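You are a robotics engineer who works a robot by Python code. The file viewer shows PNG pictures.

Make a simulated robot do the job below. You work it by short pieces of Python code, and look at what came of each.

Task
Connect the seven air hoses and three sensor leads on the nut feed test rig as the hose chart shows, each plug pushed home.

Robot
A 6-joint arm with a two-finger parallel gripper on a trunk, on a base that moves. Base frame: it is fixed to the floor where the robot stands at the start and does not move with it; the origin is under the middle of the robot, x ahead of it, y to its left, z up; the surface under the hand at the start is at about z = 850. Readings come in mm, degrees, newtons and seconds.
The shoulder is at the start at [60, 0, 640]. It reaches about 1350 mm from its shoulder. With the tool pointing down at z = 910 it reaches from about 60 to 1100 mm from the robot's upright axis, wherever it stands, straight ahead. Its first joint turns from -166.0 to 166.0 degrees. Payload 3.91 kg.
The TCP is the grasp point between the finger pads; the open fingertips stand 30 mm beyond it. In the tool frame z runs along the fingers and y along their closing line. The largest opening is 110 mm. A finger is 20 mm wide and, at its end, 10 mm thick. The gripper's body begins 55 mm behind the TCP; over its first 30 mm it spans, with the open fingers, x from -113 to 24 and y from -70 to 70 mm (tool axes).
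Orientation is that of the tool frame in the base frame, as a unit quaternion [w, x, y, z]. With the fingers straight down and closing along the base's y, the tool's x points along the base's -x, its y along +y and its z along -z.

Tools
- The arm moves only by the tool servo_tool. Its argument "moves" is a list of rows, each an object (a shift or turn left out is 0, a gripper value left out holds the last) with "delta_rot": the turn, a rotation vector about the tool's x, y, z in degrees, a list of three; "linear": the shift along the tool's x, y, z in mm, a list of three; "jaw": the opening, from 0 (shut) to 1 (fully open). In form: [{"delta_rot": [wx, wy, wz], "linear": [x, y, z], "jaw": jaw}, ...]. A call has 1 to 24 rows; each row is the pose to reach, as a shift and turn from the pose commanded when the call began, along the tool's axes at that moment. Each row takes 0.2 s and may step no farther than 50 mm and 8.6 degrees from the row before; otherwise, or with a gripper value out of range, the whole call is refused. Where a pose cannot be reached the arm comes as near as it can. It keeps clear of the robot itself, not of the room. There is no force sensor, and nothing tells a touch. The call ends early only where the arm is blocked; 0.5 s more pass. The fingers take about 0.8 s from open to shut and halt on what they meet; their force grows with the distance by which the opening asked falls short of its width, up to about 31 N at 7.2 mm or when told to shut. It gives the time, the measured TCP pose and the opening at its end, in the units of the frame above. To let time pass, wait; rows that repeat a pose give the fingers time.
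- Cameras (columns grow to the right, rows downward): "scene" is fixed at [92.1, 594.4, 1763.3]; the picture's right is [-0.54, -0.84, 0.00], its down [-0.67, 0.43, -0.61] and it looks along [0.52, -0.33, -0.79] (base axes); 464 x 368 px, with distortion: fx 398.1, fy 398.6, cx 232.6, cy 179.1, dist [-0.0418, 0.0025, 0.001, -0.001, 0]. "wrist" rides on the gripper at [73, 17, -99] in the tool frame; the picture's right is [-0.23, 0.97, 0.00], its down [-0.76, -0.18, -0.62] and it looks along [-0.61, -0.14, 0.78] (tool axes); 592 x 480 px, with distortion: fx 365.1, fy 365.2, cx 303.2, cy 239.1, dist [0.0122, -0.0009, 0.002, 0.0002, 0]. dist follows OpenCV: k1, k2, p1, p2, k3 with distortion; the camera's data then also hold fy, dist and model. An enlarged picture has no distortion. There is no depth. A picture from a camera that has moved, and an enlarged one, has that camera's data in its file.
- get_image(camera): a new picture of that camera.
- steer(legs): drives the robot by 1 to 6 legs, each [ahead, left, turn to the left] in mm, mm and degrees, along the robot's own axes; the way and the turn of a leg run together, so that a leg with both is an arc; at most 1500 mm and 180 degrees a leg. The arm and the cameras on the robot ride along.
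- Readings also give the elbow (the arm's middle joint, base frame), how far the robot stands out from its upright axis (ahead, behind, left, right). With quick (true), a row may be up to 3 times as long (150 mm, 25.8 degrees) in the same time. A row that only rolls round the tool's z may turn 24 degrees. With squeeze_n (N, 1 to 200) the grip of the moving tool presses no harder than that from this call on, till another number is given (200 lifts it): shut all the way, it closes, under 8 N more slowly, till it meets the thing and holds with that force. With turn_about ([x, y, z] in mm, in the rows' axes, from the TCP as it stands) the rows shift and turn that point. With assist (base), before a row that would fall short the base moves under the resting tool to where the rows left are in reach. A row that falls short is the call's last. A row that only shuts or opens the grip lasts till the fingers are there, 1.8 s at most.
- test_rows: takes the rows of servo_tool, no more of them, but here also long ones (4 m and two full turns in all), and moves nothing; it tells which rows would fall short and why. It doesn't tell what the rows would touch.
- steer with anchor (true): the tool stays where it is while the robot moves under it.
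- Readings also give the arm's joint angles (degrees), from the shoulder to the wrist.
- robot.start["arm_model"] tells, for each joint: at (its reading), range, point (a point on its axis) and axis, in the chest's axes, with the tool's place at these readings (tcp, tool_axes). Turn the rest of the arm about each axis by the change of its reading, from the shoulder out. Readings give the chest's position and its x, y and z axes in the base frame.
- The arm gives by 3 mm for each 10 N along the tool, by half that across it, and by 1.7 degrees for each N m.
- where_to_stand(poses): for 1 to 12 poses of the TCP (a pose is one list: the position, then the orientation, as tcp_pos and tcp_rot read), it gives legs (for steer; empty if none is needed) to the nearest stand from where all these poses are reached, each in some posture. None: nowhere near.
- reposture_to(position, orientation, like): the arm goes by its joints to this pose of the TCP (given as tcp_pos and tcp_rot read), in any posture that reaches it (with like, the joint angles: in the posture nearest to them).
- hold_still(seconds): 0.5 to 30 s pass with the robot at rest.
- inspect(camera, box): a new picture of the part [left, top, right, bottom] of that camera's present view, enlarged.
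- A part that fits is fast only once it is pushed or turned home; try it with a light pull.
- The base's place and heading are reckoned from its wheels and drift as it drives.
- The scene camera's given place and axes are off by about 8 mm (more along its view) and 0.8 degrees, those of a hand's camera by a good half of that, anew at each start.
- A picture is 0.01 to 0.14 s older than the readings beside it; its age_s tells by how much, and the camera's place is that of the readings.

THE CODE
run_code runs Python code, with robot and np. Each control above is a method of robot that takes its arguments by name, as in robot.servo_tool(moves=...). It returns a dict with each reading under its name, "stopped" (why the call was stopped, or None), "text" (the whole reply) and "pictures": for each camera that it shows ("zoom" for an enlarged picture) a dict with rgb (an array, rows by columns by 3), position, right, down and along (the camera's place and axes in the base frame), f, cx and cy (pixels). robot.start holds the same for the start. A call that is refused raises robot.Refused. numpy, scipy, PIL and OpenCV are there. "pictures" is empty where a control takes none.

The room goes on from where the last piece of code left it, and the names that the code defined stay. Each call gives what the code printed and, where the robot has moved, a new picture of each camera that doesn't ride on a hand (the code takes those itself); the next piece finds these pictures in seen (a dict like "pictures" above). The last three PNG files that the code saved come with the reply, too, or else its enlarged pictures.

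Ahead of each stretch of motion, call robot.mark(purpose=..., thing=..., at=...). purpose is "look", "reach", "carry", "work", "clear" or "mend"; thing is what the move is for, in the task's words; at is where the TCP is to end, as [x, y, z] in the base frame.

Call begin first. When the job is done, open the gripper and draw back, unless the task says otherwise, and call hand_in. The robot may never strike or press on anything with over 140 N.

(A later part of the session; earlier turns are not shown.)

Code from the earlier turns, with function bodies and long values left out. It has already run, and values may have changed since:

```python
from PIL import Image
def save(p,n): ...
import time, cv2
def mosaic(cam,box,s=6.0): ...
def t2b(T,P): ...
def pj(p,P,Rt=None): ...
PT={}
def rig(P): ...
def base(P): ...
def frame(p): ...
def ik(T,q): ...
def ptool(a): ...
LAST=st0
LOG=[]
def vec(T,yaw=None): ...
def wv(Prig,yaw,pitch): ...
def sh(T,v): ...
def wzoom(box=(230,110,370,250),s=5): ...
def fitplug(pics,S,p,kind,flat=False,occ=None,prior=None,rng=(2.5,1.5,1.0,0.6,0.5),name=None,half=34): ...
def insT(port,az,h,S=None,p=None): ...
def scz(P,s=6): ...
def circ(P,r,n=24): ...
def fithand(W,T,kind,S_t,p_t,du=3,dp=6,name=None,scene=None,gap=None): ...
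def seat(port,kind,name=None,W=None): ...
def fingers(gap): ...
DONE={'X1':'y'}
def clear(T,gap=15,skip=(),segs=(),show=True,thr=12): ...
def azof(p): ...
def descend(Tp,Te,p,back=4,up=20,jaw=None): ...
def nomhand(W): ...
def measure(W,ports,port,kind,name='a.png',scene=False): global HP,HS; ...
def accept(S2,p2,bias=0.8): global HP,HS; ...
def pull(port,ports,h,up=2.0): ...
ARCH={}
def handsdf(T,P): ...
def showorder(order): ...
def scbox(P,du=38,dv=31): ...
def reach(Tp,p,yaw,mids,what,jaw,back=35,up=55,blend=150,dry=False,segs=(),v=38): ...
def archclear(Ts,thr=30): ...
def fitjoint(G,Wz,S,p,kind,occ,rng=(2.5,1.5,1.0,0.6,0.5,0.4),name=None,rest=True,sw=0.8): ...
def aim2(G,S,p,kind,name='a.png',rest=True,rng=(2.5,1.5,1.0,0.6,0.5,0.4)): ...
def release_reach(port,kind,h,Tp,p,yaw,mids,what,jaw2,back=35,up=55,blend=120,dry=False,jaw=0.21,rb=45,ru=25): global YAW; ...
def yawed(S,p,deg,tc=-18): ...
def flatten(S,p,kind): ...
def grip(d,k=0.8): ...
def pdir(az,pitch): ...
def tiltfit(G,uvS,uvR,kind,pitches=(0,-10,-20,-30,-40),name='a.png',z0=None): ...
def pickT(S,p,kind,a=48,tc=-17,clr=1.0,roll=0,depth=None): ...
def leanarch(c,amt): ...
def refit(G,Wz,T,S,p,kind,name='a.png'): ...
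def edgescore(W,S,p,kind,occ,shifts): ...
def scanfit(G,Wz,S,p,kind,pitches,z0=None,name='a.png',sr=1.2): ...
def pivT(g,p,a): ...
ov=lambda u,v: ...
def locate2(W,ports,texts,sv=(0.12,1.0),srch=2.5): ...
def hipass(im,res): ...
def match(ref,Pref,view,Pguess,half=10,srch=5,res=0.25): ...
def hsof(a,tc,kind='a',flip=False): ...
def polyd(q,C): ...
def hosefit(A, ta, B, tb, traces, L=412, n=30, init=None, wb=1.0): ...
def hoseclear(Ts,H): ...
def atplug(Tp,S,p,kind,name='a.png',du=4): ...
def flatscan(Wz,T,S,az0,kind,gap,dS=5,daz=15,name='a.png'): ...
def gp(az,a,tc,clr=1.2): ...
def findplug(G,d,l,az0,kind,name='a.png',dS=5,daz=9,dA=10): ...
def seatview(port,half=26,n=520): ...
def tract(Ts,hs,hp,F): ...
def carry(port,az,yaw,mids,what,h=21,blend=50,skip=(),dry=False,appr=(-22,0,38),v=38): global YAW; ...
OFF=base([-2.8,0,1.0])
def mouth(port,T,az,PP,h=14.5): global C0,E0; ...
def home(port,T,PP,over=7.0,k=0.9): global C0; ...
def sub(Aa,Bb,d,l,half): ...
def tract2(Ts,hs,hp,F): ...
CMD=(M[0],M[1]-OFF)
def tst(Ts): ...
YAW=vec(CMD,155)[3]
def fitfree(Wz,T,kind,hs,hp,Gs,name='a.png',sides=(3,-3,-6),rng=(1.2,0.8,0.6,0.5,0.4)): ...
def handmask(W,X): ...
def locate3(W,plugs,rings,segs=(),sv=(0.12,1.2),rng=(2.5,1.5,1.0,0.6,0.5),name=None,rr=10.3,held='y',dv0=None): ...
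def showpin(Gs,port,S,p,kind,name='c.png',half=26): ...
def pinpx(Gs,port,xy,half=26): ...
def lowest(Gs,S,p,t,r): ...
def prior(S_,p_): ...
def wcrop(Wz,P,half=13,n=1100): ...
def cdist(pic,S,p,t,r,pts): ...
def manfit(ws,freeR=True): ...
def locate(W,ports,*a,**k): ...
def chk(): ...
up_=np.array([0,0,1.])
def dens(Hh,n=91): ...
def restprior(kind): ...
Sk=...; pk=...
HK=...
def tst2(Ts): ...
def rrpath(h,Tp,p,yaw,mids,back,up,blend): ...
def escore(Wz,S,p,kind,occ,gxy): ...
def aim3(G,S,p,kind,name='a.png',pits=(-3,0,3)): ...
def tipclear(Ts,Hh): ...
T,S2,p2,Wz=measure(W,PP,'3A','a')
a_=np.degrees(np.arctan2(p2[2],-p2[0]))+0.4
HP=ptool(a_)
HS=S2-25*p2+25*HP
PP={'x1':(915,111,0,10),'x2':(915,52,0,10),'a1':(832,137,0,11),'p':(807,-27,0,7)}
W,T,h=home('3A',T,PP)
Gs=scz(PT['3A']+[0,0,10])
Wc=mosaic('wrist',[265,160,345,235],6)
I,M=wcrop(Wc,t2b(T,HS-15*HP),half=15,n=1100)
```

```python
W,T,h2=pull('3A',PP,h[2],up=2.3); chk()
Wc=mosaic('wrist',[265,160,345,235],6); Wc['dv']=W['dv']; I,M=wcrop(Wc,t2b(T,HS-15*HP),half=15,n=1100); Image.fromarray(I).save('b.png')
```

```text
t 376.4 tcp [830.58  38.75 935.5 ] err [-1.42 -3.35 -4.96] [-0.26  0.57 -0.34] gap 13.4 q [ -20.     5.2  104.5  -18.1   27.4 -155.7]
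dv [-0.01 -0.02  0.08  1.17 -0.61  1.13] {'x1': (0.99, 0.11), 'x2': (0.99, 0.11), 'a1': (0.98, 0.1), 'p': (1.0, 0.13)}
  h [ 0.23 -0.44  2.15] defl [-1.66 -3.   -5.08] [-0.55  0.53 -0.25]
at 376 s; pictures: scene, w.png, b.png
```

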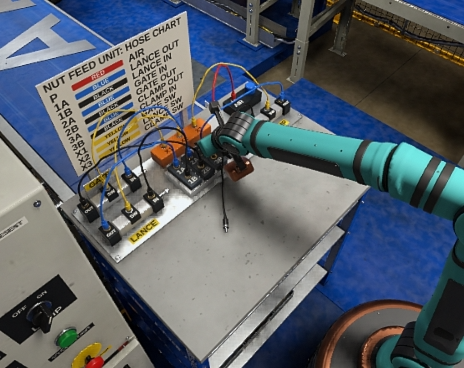

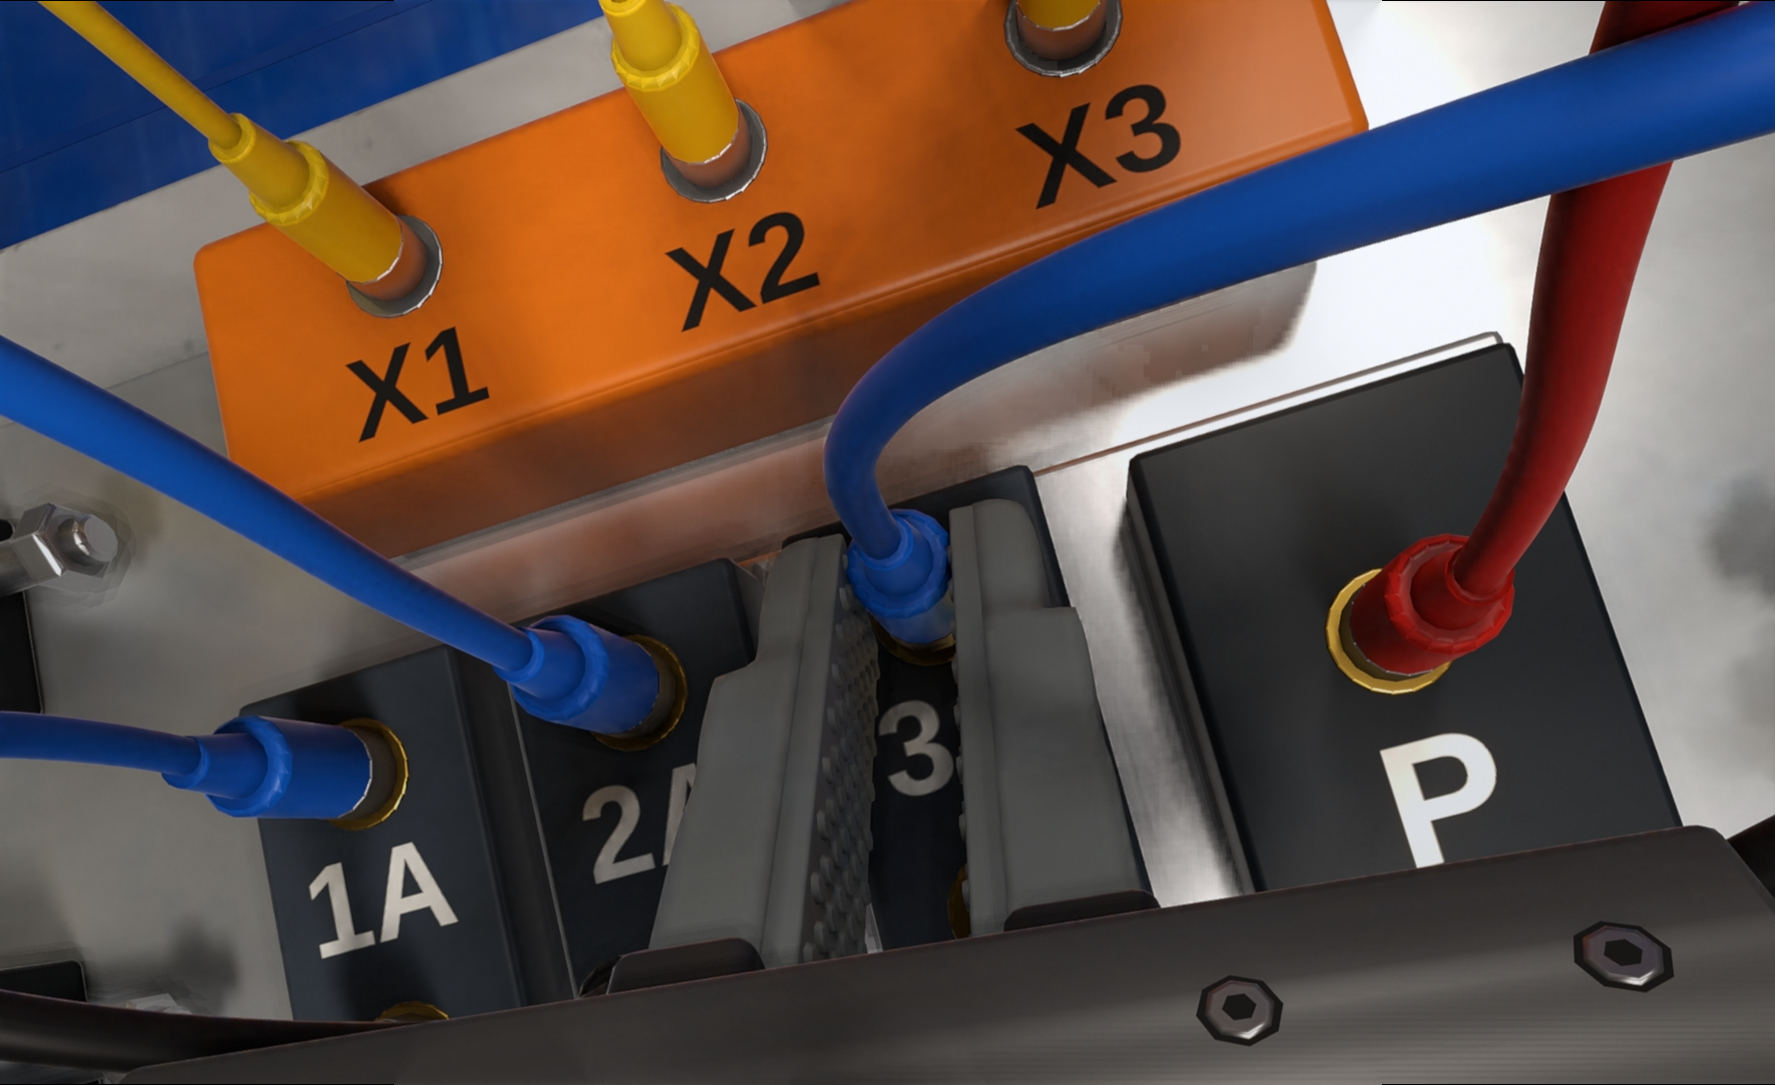

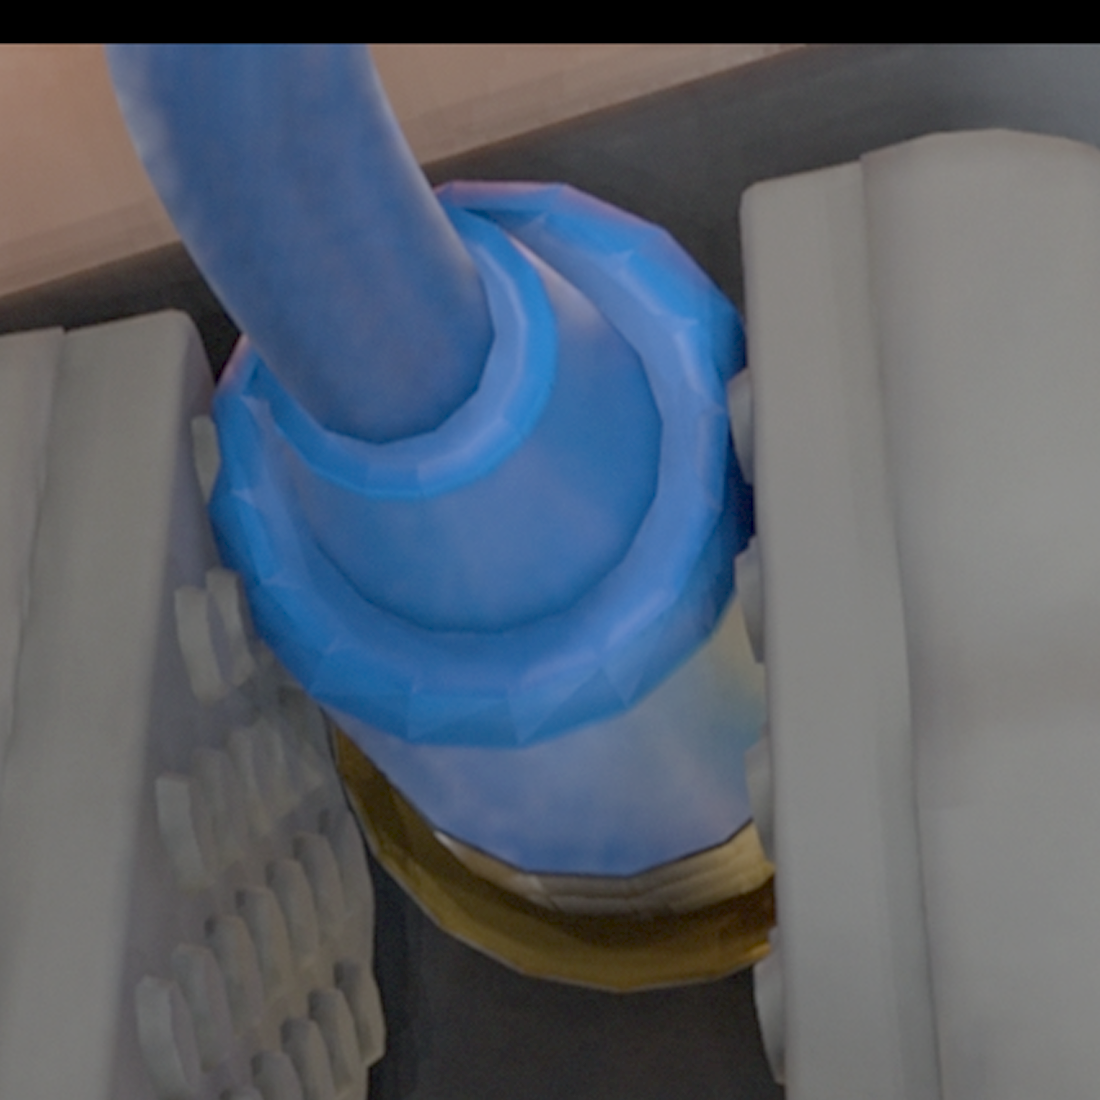

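```python
Gk=scz(base([632,158,857])); Sk,pk,t2=fitplug([Gk],Sk,pk,'a',prior=restprior('a'),rng=(2.5,2,1.2,0.8,0.6,0.5),name='a.png'); print(rig(Sk),azof(pk),np.degrees(np.arcsin(pk[2])))
azk=azof(pk); gk=Sk-20*pk; pitk=np.degrees(np.arcsin(pk[2]))
ARCH['3A']=dens(hosefit(PT['3A']+[0,0,36],up_,PT['COUT']+[0,0,36],up_,[(W,[(880,545),(850,470),(870,400),(950,330),(1100,255),(1300,195),(1500,140),(1760,65)])]))
print(rig(ARCH['3A']).round()[::6])
DONE['3A']='a'
for a in (40,44):
    for daz in (0,4,8):
        ph=pdir(azk+daz,pitk); T_=pickT(gk+20*ph,ph,'a',a=a,tc=-21,depth=6.8)
        print(a,daz,'own %.0f'%(handsdf(T_,HK[:-4]).min()),vec(T_,150)[3:].round(),end=' '); clear(T_,23,thr=15); archclear([T_])
    hs_,hp_=(gk+20*ph-T_[1])@T_[0],ph@T_[0]
    for az in (5,12,20,30):
        T_=insT('3B',az,-1,hs_,hp_); print('   3B',az, ik(T_,np.array([-19,10,95,-15,40,-150.])).round(),end=' '); clear(T_,14,thr=15); archclear([T_])
del DONE['3A']
```

```text
[626.86 164.89 857.04] 41.93245092595544 -2.4439931577211857
cost 48.3
[[ 851.   37.  934.]
 [ 852.   35.  961.]
 [ 851.   23.  985.]
 [ 844.    2. 1002.]
 [ 838.  -23. 1012.]
 [ 833.  -49. 1018.]
 [ 830.  -77. 1021.]
 [ 828. -104. 1022.]
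 [ 826. -131. 1021.]
 [ 825. -159. 1018.]
 [ 824. -186. 1013.]
 [ 823. -212. 1005.]
 [ 823. -238.  995.]
 [ 822. -261.  980.]
 [ 822. -279.  959.]
 [ 822. -289.  934.]]
40 0 own 6 [152.  -0. -38.] {('fing', 'table'): 1.0}
arches {'1B': (26, 0)}
40 4 own 16 [148.   0. -38.] {('fing', 'table'): 1.0}
arches {}
40 8 own 25 [144.   0. -38.] {('fing', 'table'): 1.0}
arches {}
   3B 5 [ -21.    0.  113.  -28.   20. -146.] {('fing', 'valves'): 4.2}
arches {'2B': (24, 0)}
   3B 12 [ -23.    1.  112.  -41.   25. -128.] {('fing', 'valves'): 4.2}
arches {'2B': (23, 0)}
   3B 20 [ -25.    2.  111.  -50.   31. -114.] {('fing', 'valves'): 4.2}
arches {'2B': (21, 0)}
   3B 30 [ -27.    4.  109.  -54.   41. -102.] {('fing', 'valves'): 4.2, ('fing', 'plug 2B'): 14.0}
arches {'1B': (25, 0), '2B': (17, 0)}
44 0 own 4 [152.   0. -42.] {('fing', 'table'): 1.0, ('cam', 'valves'): 14.0}
arches {'1B': (26, 0)}
44 4 own 13 [148.   0. -42.] {('fing', 'table'): 1.0}
arches {}
44 8 own 23 [144.   0. -42.] {('fing', 'table'): 1.0}
arches {}
   3B 5 [ -20.    1.  111.  -20.   24. -153.] {('fing', 'valves'): 5.1}
arches {'2B': (24, 0)}
   3B 12 [ -22.    1.  110.  -32.   28. -136.] {('fing', 'valves'): 5.1}
arches {'2B': (23, 0)}
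   3B 20 [ -24.    2.  109.  -41.   34. -122.] {('fing', 'valves'): 5.1}
arches {'2B': (21, 0)}
   3B 30 [ -27.    4.  107.  -47.   42. -109.] {('fing', 'valves'): 5.1, ('fing', 'plug 2B'): 14.0}
arches {'1B': (24, 0), '2B': (17, 0)}
at 376 s; pictures: a.png
```

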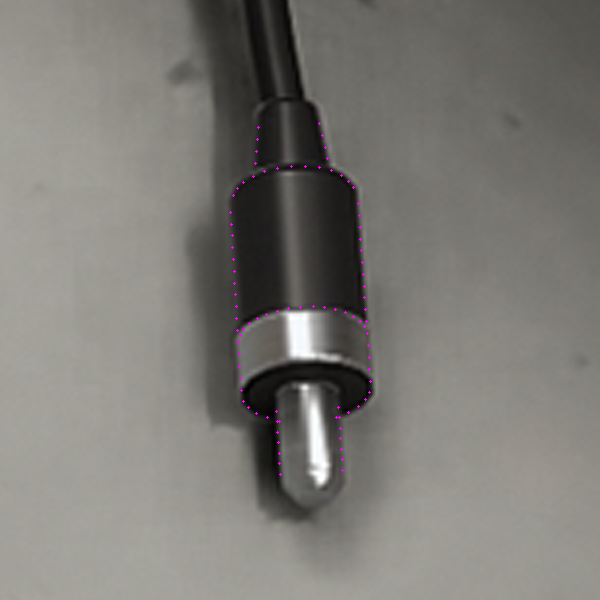

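```python
ph=pdir(azk+5.5,pitk); Tp=pickT(gk+20*ph,ph,'a',a=43,tc=-21,depth=6.8)
mids=[wv([700,70,1010],176,20),wv([640,125,975],157,-18)]
release_reach('3A','a',h2[2],Tp,ph,147,mids,'x',0.21,back=0,up=45,dry=True,blend=70)
Ts=rrpath(h2[2],Tp,ph,147,mids,0,45,70); print(tst2(Ts+[sh(Tp,-OFF+[0,0,20]),sh(Tp,-OFF)]))
print([round(handsdf(T_,dens(HK)[:-12]).min()) for T_ in Ts]); print([round(np.linalg.norm(t2b(T_,fingers(23))[:,None]-dens(HK)[None],axis=2).min()) for T_ in Ts])
```

```text
15 rows {} joint margin [139.  84.  43. 133.  18.  14.] min|J5| 28.0 max step [1. 2. 1. 6. 9. 3.]
arches {}
[[ 824.   43.  954.  189.   -0.   45.]
 [ 747.   58. 1003.  182.   -0.   32.]
 [ 685.   84. 1001.  171.   -0.   10.]
 [ 652.  114.  981.  161.    0.  -11.]
 [ 649.  136.  943.  150.    0.  -32.]]
every row is in reach
[13, 27, 21, 37, 55, 68, 75, 78, 81, 81, 79, 75, 50, 32, 27]
[20, 27, 24, 38, 55, 69, 76, 79, 81, 82, 78, 68, 55, 45, 40]
at 376 s; pictures: scene
```

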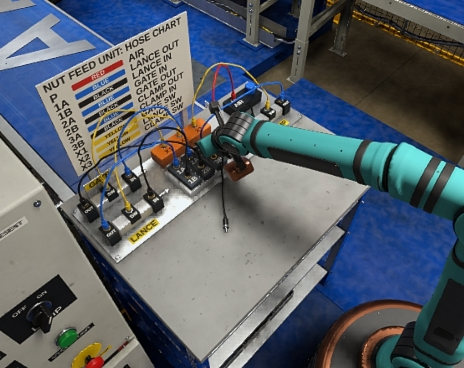

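```python
release_reach('3A','a',h2[2],Tp,ph,147,mids,'free plug of the CLAMP IN hose',0.21,back=0,up=45,blend=70); chk()
Te,S2,p2,Wz=aim3(Gk,Sk,pk,'a')
Image.fromarray(np.hstack([seatview(k) for k in ('3A','COUT','1A')])).save('b.png')
```

```text
15 rows {} joint margin [139.  84.  43. 133.  18.  14.] min|J5| 28.0 max step [1. 2. 1. 6. 9. 3.]
arches {}
t 381.2 tcp [651.91 141.26 924.4 ] err [-1.54 -0.55 -0.04] [-0.1   0.21  0.21] gap 23.5 q [ -18.7   10.2   98.7   31.1   97.6 -131.2]
  pitch -5.4 score 2.35 shift [-0.46 -1.73 -1.89]
  pitch -2.4 score 2.21 shift [-0.37 -2.03 -2.4 ]
  pitch 0.0 score 1.82 shift [-0.04 -2.43 -3.28]
plug [626.87 164.88 857.05] az 41.8 pitch -5.2 cam shift [-0.35 -1.64 -1.99] off [-3.07 -1.93 -1.59]
at 381 s; pictures: scene, a.png, b.png
```

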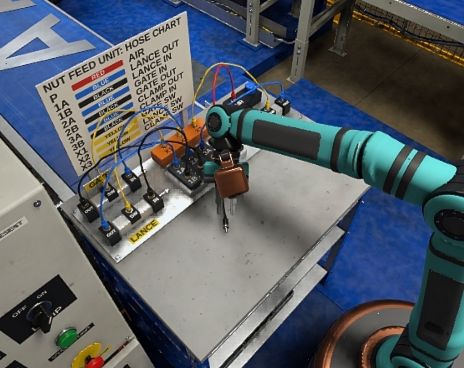

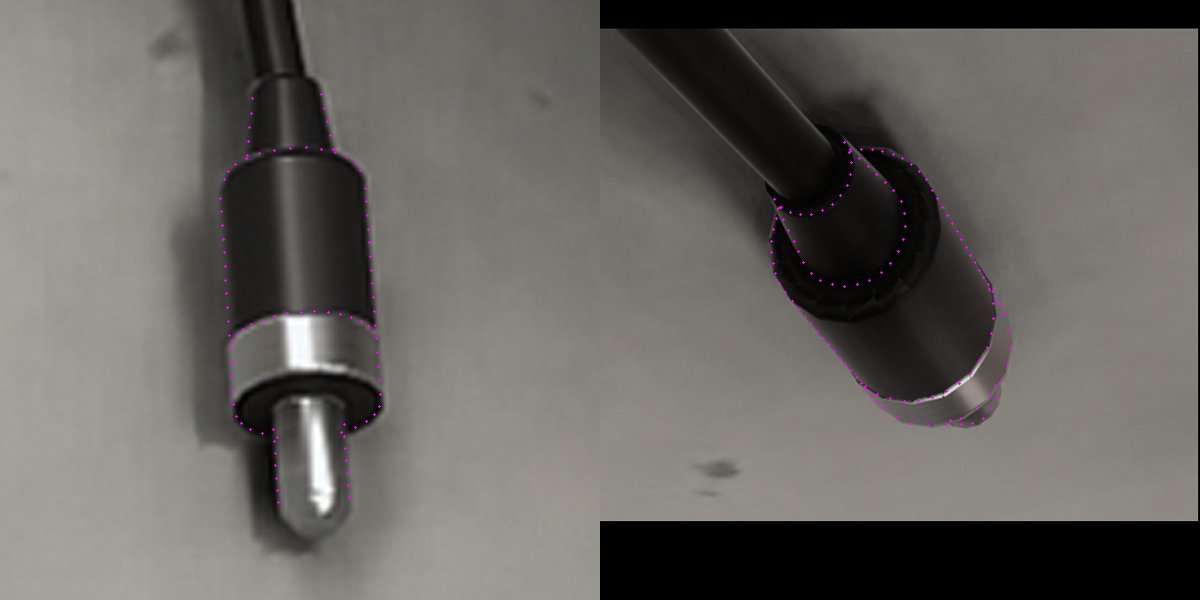

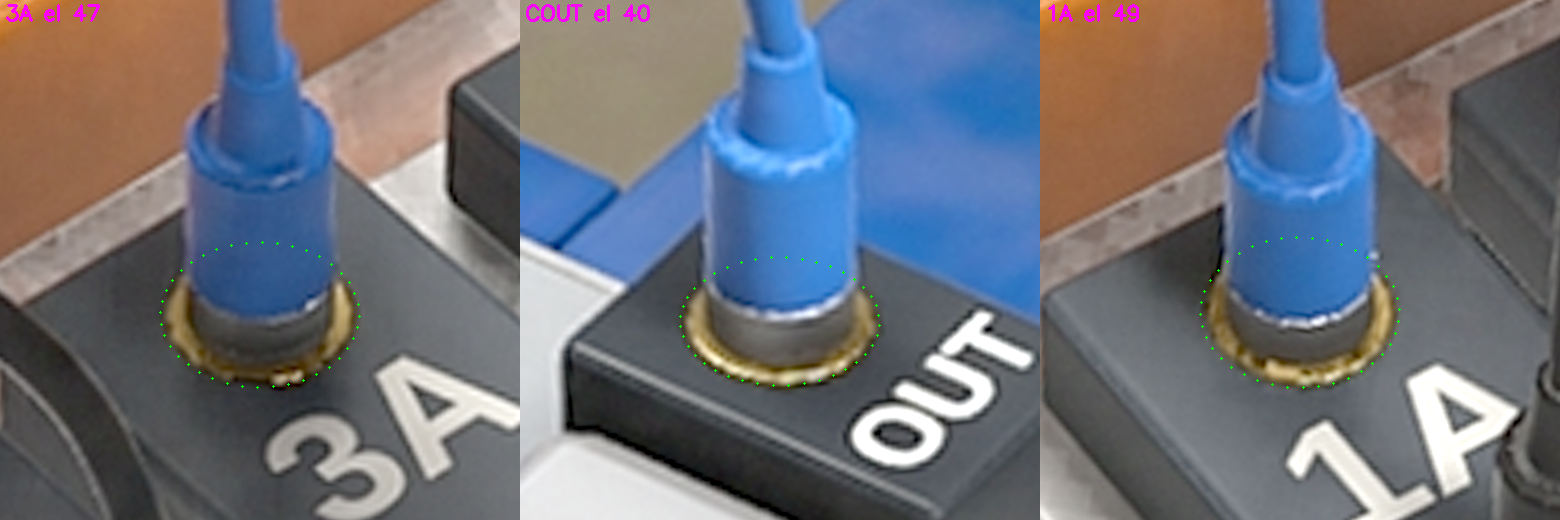

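```python
try:
    for k in ('3A','1A','COUT'): print(k,seat(k))
except Exception as e: print(e)
S1,p1=S2,p2; az1=azof(p1); g=S1-20*p1; pit=np.degrees(np.arcsin(p1[2]))
ph=pdir(az1+5.5,pit); Tp=pickT(g+20*ph,ph,'a',a=45,tc=-20.3,depth=7.0); HS,HP=(g+20*ph-Tp[1])@Tp[0],ph@Tp[0]
clear(Tp,23,thr=20); print(handsdf(Tp,HK[:-4]).min(), vec(Tp,147)[3:])
descend(Tp,Te,ph,back=1); chk()
d=atplug(Tp,S1,p1,'a')
```

```text
seat() missing 1 required positional argument: 'kind'
{('fing', 'table'): 1.8}
17.00466236431449 [146.54   0.   -39.84]
t 382.3 tcp [650.82 143.49 880.4 ] err [-2.43 -0.88 -2.54] [0.07 0.3  0.11] gap 23.5 q [ -19.    10.9  102.2   30.8   93.  -132.9]
score 2.65 plug is off by (side, up) -0.27 1.07 dir [-0.11  0.93 -0.24]
at 382 s; pictures: scene, a.png
```

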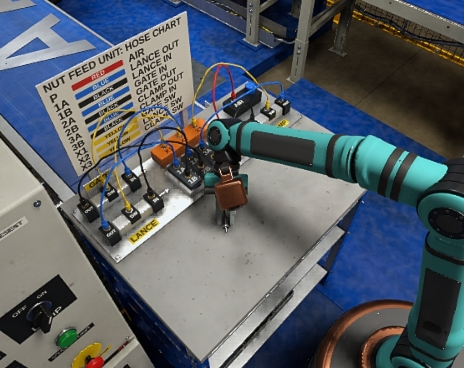

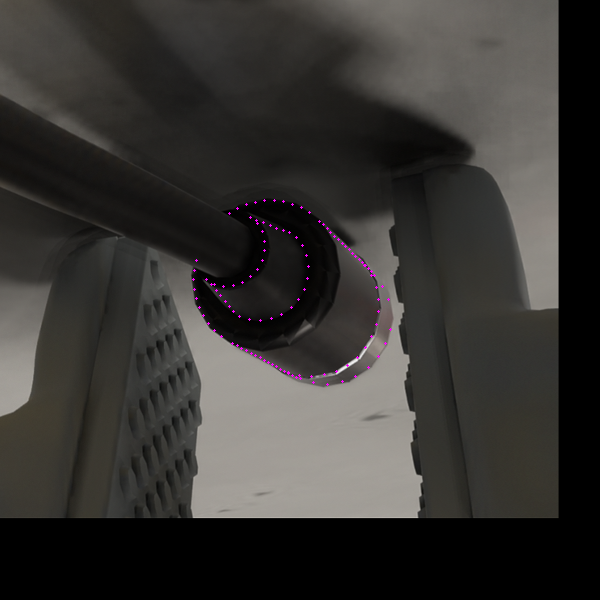

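```python
grip(d,k=0.6)
Wz=wzoom(); T=nomhand(Wz); S2,p2=fithand(Wz,T,'a',HS,HP,name='a.png',dp=3); accept(S2,p2,0.5)
c=vec(CMD,YAW)
mids=[c+[0,0,55,0,0,12],wv([665,105,1005],162,10)]
Ts=carry('3B',15,179,mids,'x',blend=50,appr=(-22,0,42),dry=True); print(tst(Ts[:24]))
for k in ('3A','1A','COUT'): print(k,seat(k,'a'))
```

```text
max step [1. 2. 2. 6. 9. 3.]
arches {'2B': (22, 15)}
[[ 653.  145.  901.  146.   -0.  -36.]
 [ 655.  137.  950.  149.   -0.  -21.]
 [ 660.  123.  975.  155.   -0.   -7.]
 [ 667.  108.  998.  161.   -0.    7.]
 [ 697.   87. 1001.  167.   -0.   21.]
 [ 737.   64.  997.  174.   -0.   34.]
 [ 777.   45.  977.  179.   -0.   45.]]
{('fing', 'valves'): 4.4}
arches {'2B': (22, 0)}
every row is in reach
3A seat [ 0.02  0.03 -0.45] [0.03 0.82]
3A ({'position': array([  92.1,  594.4, 1763.3]), 'right': array([-0.54, -0.84,  0.  ]), 'down': array([-0.67,  0.43, -0.61]), 'along': array([ 0.52, -0.33, -0.79]), 'f': 2394.0, 'cx': 413.4, 'cy': 401.4, 'age_s': 0.123, 'rgb': array([[[187, 170, 152],
        [187, 171, 151],
        [185, 170, 150],
        ...,
        [ 30,  30,  31],
        [ 30,  30,  31],
        [ 30,  29,  31]],

       [[186, 171, 152],
        [186, 171, 152],
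        [183, 168, 149],
        ...,
        [ 29,  30,  31],
        [ 29,  29,  30],
        [ 30,  31,  32]],

       [[186, 172, 152],
        [185, 170, 151],
        [184, 169, 150],
        ...,
        [ 29,  30,  31],
        [ 29,  30,  31],
        [ 27,  29,  30]],

       ...,

       [[ 91,  76,  67],
        [ 92,  77,  68],
        [ 93,  79,  68],
        ...,
        [  9,  25,  25],
        [ 10,  25,  25],
        [  9,  25,  24]],

       [[ 91,  75,  66],
        [ 89,  75,  65],
        [ 92,  77,  67],
        ...,
        [  8,  22,  22],
        [  9,  24,  23],
        [  8,  23,  22]],

       [[ 89,  73,  63],
        [ 90,  75,  65],
        [ 92,  77,  67],
        ...,
        [  9,  22,  23],
        [  8,  23,  22],
        [  8,  23,  22]]], shape=(374, 464, 3), dtype=uint8), 'cam': 'scene', '_R': array([[-0.54, -0.67,  0.51],
       [-0.84,  0.43, -0.33],
       [ 0.  , -0.61, -0.79]]), '_t': array([  92.1,  594.4, 1763.3])}, array([817.72, 239.62, 897.35]), array([[[196,  98,  23],
        [197,  98,  23],
        [197,  98,  23],
        ...,
        [ 37,  35,  35],
        [ 37,  35,  35],
        [ 38,  36,  36]],

       [[197,  98,  23],
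        [197,  98,  23],
        [197,  98,  23],
        ...,
        [ 37,  35,  35],
        [ 38,  35,  36],
        [ 38,  36,  36]],

       [[197,  98,  23],
        [197,  98,  23],
        [197,  98,  23],
        ...,
        [ 37,  35,  35],
        [ 38,  35,  35],
        [ 38,  36,  36]],

       ...,

       [[ 46,  46,  55],
        [ 50,  49,  54],
        [ 51,  49,  51],
        ...,
        [158, 129,  70],
        [156, 128,  71],
        [153, 126,  71]],

       [[ 50,  50,  58],
        [ 56,  54,  58],
        [ 57,  54,  56],
        ...,
        [145, 118,  62],
        [142, 115,  62],
        [137, 112,  60]],

       [[ 53,  53,  60],
        [ 60,  58,  61],
        [ 63,  59,  60],
        ...,
        [128, 103,  52],
        [123,  99,  50],
        [116,  93,  47]]], shape=(600, 600, 3), dtype=uint8))
1A seat [-0.02 -0.03  0.11] [-0.72  0.54]
1A ({'position': array([  92.1,  594.4, 1763.3]), 'right': array([-0.54, -0.84,  0.  ]), 'down': array([-0.67,  0.43, -0.61]), 'along': array([ 0.52, -0.33, -0.79]), 'f': 2391.4, 'cx': 569.8, 'cy': 286.9, 'age_s': 0.123, 'rgb': array([[[166, 126,  22],
        [166, 127,  22],
        [166, 126,  21],
        ...,
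        [ 40,  39,  37],
        [ 38,  38,  36],
        [ 39,  38,  36]],

       [[166, 127,  22],
        [166, 126,  21],
        [166, 126,  21],
        ...,
        [ 40,  39,  37],
        [ 40,  39,  37],
        [ 40,  39,  36]],

       [[167, 127,  21],
        [167, 127,  21],
        [166, 126,  20],
        ...,
        [ 41,  40,  37],
        [ 40,  40,  37],
        [ 41,  40,  37]],

       ...,

       [[114, 116, 112],
        [124, 127, 122],
        [116, 118, 114],
        ...,
        [ 23,  22,  20],
        [ 22,  20,  19],
        [ 22,  21,  20]],

       [[115, 116, 113],
        [124, 125, 122],
        [116, 118, 114],
        ...,
        [ 22,  22,  19],
        [ 21,  20,  18],
        [ 21,  20,  19]],

       [[116, 116, 115],
        [123, 124, 121],
        [118, 119, 116],
        ...,
        [ 24,  24,  21],
        [ 21,  20,  18],
        [ 20,  19,  18]]], shape=(374, 464, 3), dtype=uint8), 'cam': 'scene', '_R': array([[-0.54, -0.67,  0.51],
       [-0.84,  0.43, -0.33],
       [ 0.  , -0.61, -0.79]]), '_t': array([  92.1,  594.4, 1763.3])}, array([793.96, 336.7 , 897.91]), array([[[203, 102,  23],
        [203, 102,  23],
        [203, 102,  23],
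        ...,
        [ 20,  20,  19],
        [ 20,  20,  19],
        [ 20,  21,  19]],

       [[203, 102,  23],
        [203, 102,  23],
        [203, 102,  23],
        ...,
        [ 20,  20,  19],
        [ 20,  20,  19],
        [ 20,  21,  19]],

       [[202, 102,  23],
        [202, 102,  23],
        [203, 102,  23],
        ...,
        [ 21,  20,  19],
        [ 20,  20,  19],
        [ 20,  21,  20]],

       ...,

       [[108, 106, 102],
        [108, 105, 102],
        [107, 105, 101],
        ...,
        [ 17,  16,  15],
        [ 17,  17,  15],
        [ 17,  17,  16]],

       [[108, 105, 102],
        [108, 105, 102],
        [108, 104, 101],
        ...,
        [ 17,  16,  15],
        [ 17,  17,  16],
        [ 17,  17,  16]],

       [[108, 105, 103],
        [108, 105, 102],
        [108, 105, 101],
        ...,
        [ 17,  16,  15],
        [ 17,  16,  16],
        [ 17,  17,  16]]], shape=(600, 600, 3), dtype=uint8))
COUT seat [-0.06 -0.04 -0.46] [-0.35  1.7 ]
COUT ({'position': array([  92.1,  594.4, 1763.3]), 'right': array([-0.54, -0.84,  0.  ]), 'down': array([-0.67,  0.43, -0.61]), 'along': array([ 0.52, -0.33, -0.79]), 'f': 2381.0, 'cx': -68.4, 'cy': 682.9, 'age_s': 0.123, 'rgb': array([[[  7,  67, 150],
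        [  5,  64, 147],
        [  5,  62, 145],
        ...,
        [ 44,  39,  29],
        [ 44,  40,  30],
        [ 43,  38,  29]],

       [[  5,  64, 148],
        [  4,  63, 147],
        [  4,  62, 145],
        ...,
        [ 44,  39,  29],
        [ 44,  40,  29],
        [ 43,  38,  28]],

       [[  4,  63, 148],
        [  4,  63, 147],
        [  3,  61, 145],
        ...,
        [ 45,  40,  29],
        [ 44,  39,  28],
        [ 45,  39,  29]],

       ...,

       [[ 70, 158, 153],
        [ 69, 157, 152],
        [ 70, 157, 153],
        ...,
        [164, 164, 157],
        [163, 163, 156],
        [163, 162, 156]],

       [[ 70, 157, 153],
        [ 70, 157, 153],
        [ 70, 157, 153],
        ...,
        [165, 165, 158],
        [163, 162, 155],
        [163, 163, 156]],

       [[ 71, 156, 153],
        [ 70, 156, 153],
        [ 70, 157, 153],
        ...,
        [165, 164, 158],
        [162, 161, 155],
        [161, 161, 154]]], shape=(374, 464, 3), dtype=uint8), 'cam': 'scene', '_R': array([[-0.54, -0.67,  0.51],
       [-0.84,  0.43, -0.33],
       [ 0.  , -0.61, -0.79]]), '_t': array([  92.1,  594.4, 1763.3])}, array([867.19, -83.95, 897.34]), array([[[ 85,  77,  53],
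        [ 85,  77,  53],
        [ 85,  76,  53],
        ...,
        [ 20,  56, 115],
        [ 20,  56, 115],
        [ 20,  56, 115]],

       [[ 85,  76,  53],
        [ 85,  76,  53],
        [ 85,  76,  53],
        ...,
        [ 19,  55, 115],
        [ 19,  56, 115],
        [ 19,  56, 115]],

       [[ 85,  76,  53],
        [ 85,  76,  53],
        [ 85,  76,  53],
        ...,
        [ 18,  55, 115],
        [ 19,  56, 115],
        [ 19,  56, 115]],

       ...,

       [[171, 172, 173],
        [171, 172, 173],
        [171, 172, 173],
        ...,
        [ 27,  37,  56],
        [ 34,  46,  69],
        [ 41,  54,  80]],

       [[171, 172, 173],
        [171, 172, 173],
        [171, 172, 173],
        ...,
        [ 27,  37,  57],
        [ 34,  46,  70],
        [ 41,  54,  81]],

       [[171, 172, 173],
        [171, 172, 173],
        [172, 173, 174],
        ...,
        [ 27,  37,  58],
        [ 34,  46,  71],
        [ 41,  54,  83]]], shape=(600, 600, 3), dtype=uint8))
at 384 s; pictures: scene, a.png
```

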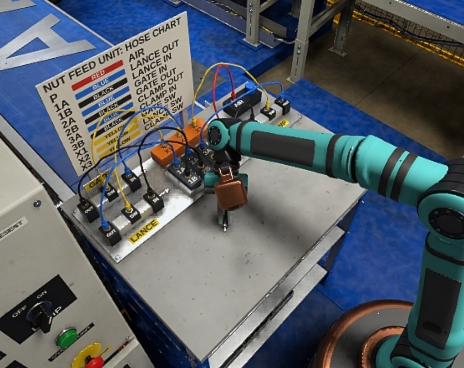

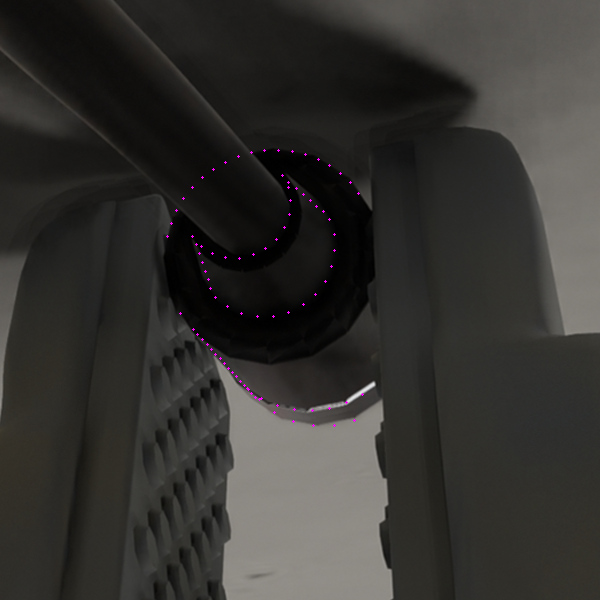

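```python
print(LAST['finger_gap'],HS,np.degrees(np.arctan2(HP[2],-HP[0])))
W,PP=carry('3B',15,179,mids,'free plug of the CLAMP IN hose',blend=50,appr=(-22,0,42)); chk()
save(mosaic('scene',[130,40,330,250],4),'a.png')
```

```text
13.8 [-9.92 -0.05 38.59] 43.59111983186317
16 rows {} joint margin [137.  83.  39. 129.  23.  33.] min|J5| 32.0 max step [1. 2. 2. 6. 9. 3.]
arches {'2B': (22, 15)}
t 387.4 tcp [783.07  39.44 950.2 ] err [-2.66 -3.03 -1.39] [ 0.09  0.24 -0.07] gap 13.7 q [ -23.     0.9  108.5  -34.5   31.7 -132.3]
{}
at 387 s; pictures: scene, b.png, a.png
```

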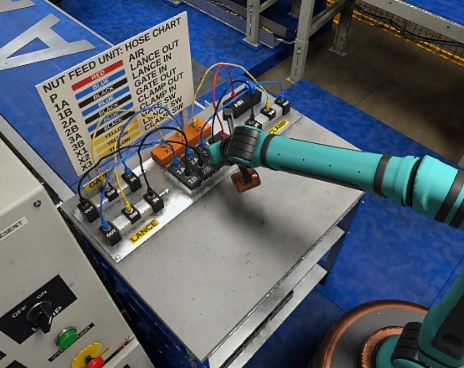

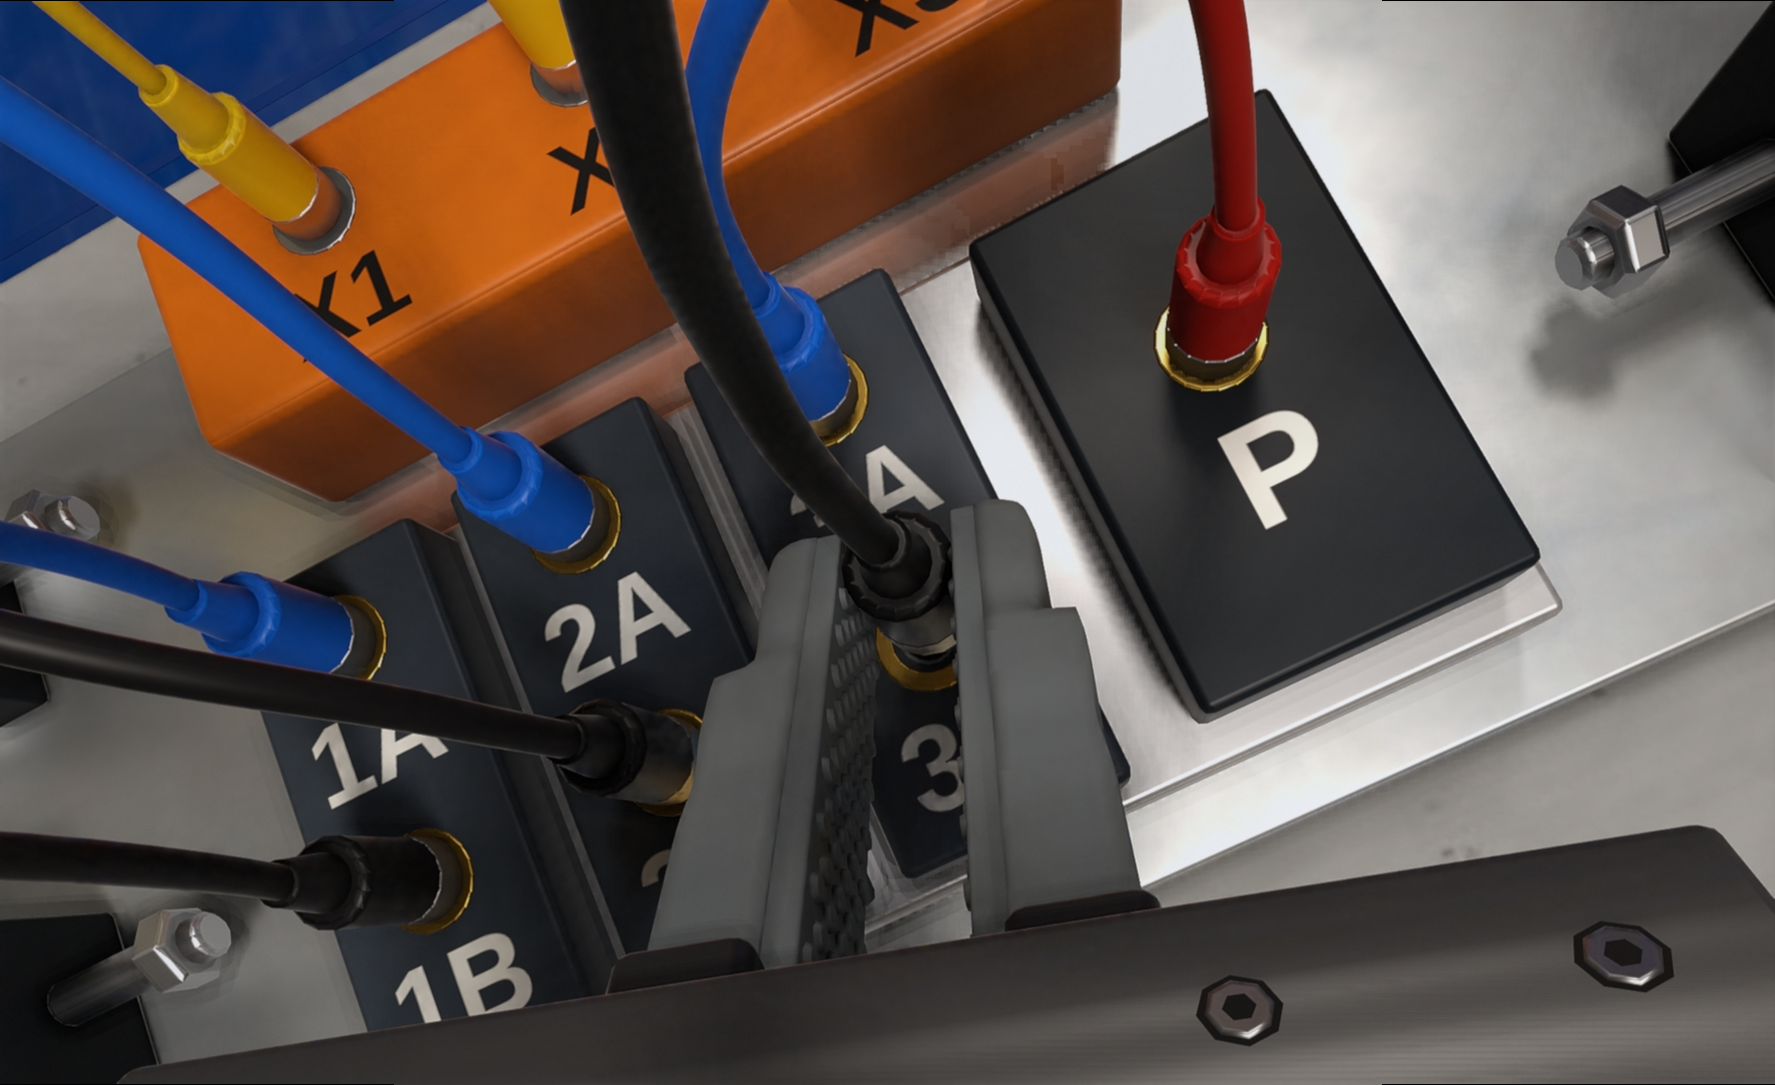

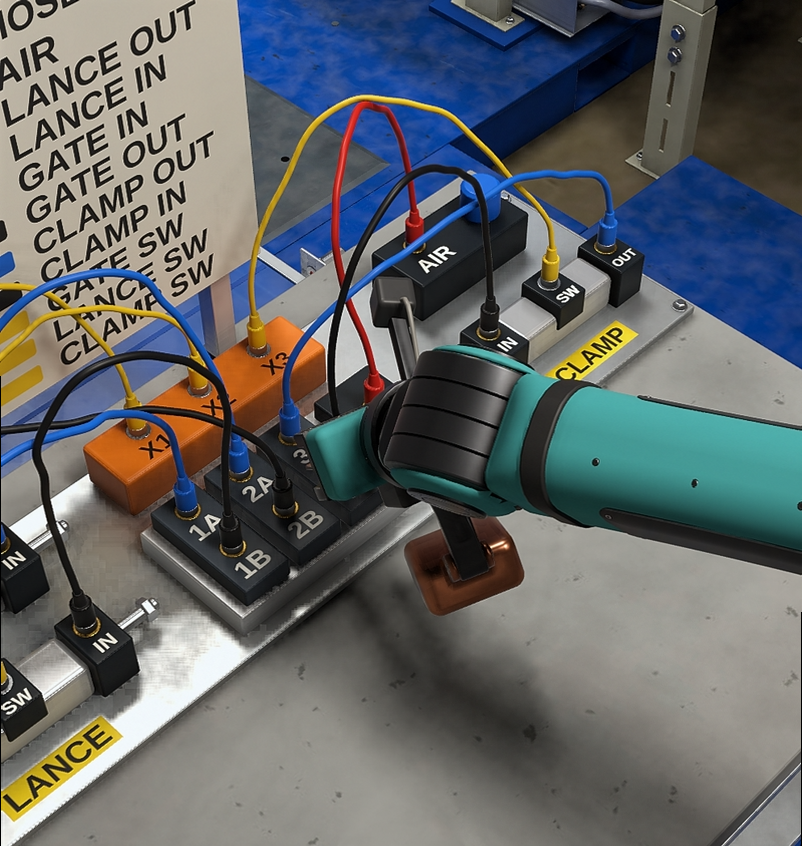

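```python
PP={'a2':(832,87,0,11),'p':(804,-27,0,10),'x1':(915,104,0,6)}
T,S2,p2,Wz=measure(W,PP,'3B','a')
Wc=mosaic('wrist',[265,160,345,235],6); Wc['dv']=W['dv']; I,M=wcrop(Wc,t2b(T,HS-15*HP),half=15,n=1100)
for r in (9.5,6.1):
    for u in pj(Wc,circ(PT['3B'],r,60)): cv2.circle(I,tuple(int(x) for x in M@np.r_[u,1]),2,(0,255,0),-1)
S_,P_=t2b(T,S2),T[0]@p2; e1,e2=frame(P_)
for t,r in ((-7,7.25),(-0.3,7.2),(-24.8,7.25),(-36,3.45)):
    for u in pj(Wc,S_+t*P_+r*np.array([e1*np.cos(x)+e2*np.sin(x) for x in np.linspace(0,6.28,50)])): cv2.circle(I,tuple(int(x) for x in M@np.r_[u,1]),2,(255,0,255),-1)
Image.fromarray(I).save('b.png')
```

```text
dv [ 0.02 -0.07  0.07  1.24  0.3   0.94] {'a2': (0.98, 0.05), 'p': (1.0, 0.06), 'x1': (0.99, 0.11)}
off [-3.44 -2.64 -1.08] [-0.16  0.16 -0.12] nominal a 43.6 [-9.92 -0.05 38.59]
grid a 42.8 u 0.10 y 0.0 score 2.34 (alt a 39.8: 2.14) -> a 43.2 S [-9.81  0.   38.49] side -0.1
tip rel port: nominal [-0.78 -2.82  6.88] fit [-0.87 -2.82  7.03] tilt [-0.54  0.04]
at 387 s; pictures: a.png, b.png
```

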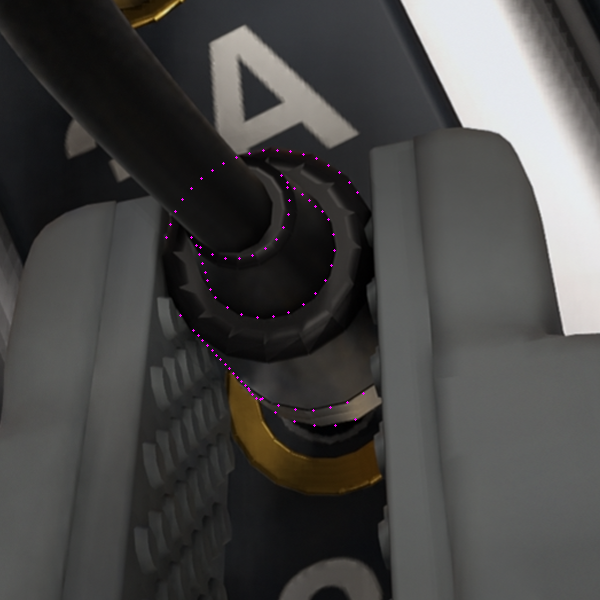

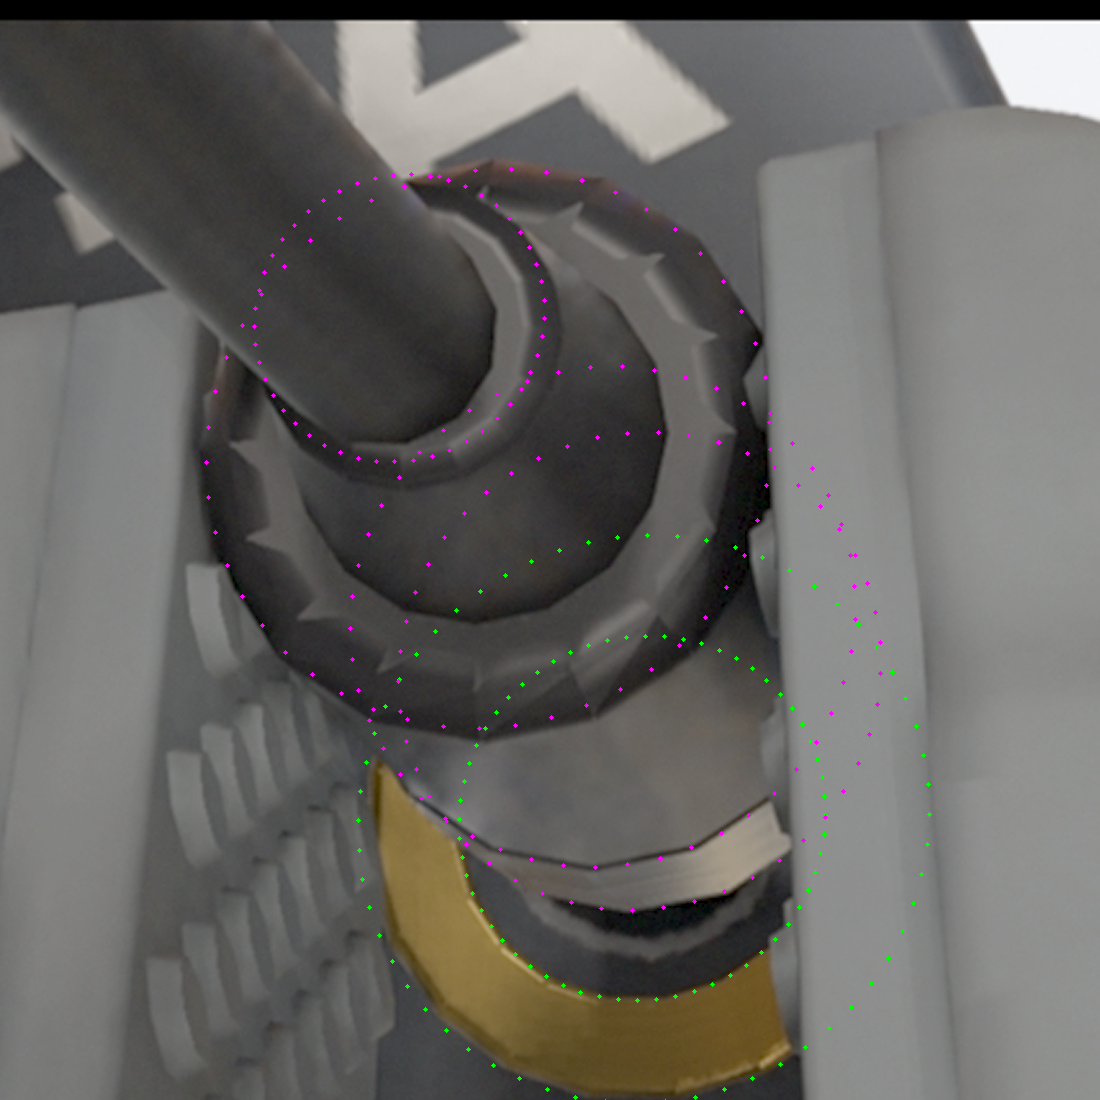

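```python
accept(S2,p2,0.8)
PP={'a2':(832,87,0,11),'p':(804,-27,0,10)}
W,T,h=mouth('3B',T,15,PP); chk()
```

```text
{('fing', 'valves'): 4.2}
t 388.2 tcp [784.54  41.24 943.9 ] err [-2.07 -3.91 -3.26] [-0.19  0.04 -0.33] gap 13.7 q [ -23.2    1.1  108.8  -35.1   31.4 -131.5]
dv [-0.05 -0.06 -0.02  1.18 -1.16  0.74] {'a2': (0.98, 0.02), 'p': (1.0, 0.05)}
  h [ 0.01 -0.55 13.77] defl [-3.5  -3.06 -1.88] [-0.37  0.03 -0.15]
tip [ 0.04 -0.6   1.77]
at 388 s; pictures: scene, w.png
```

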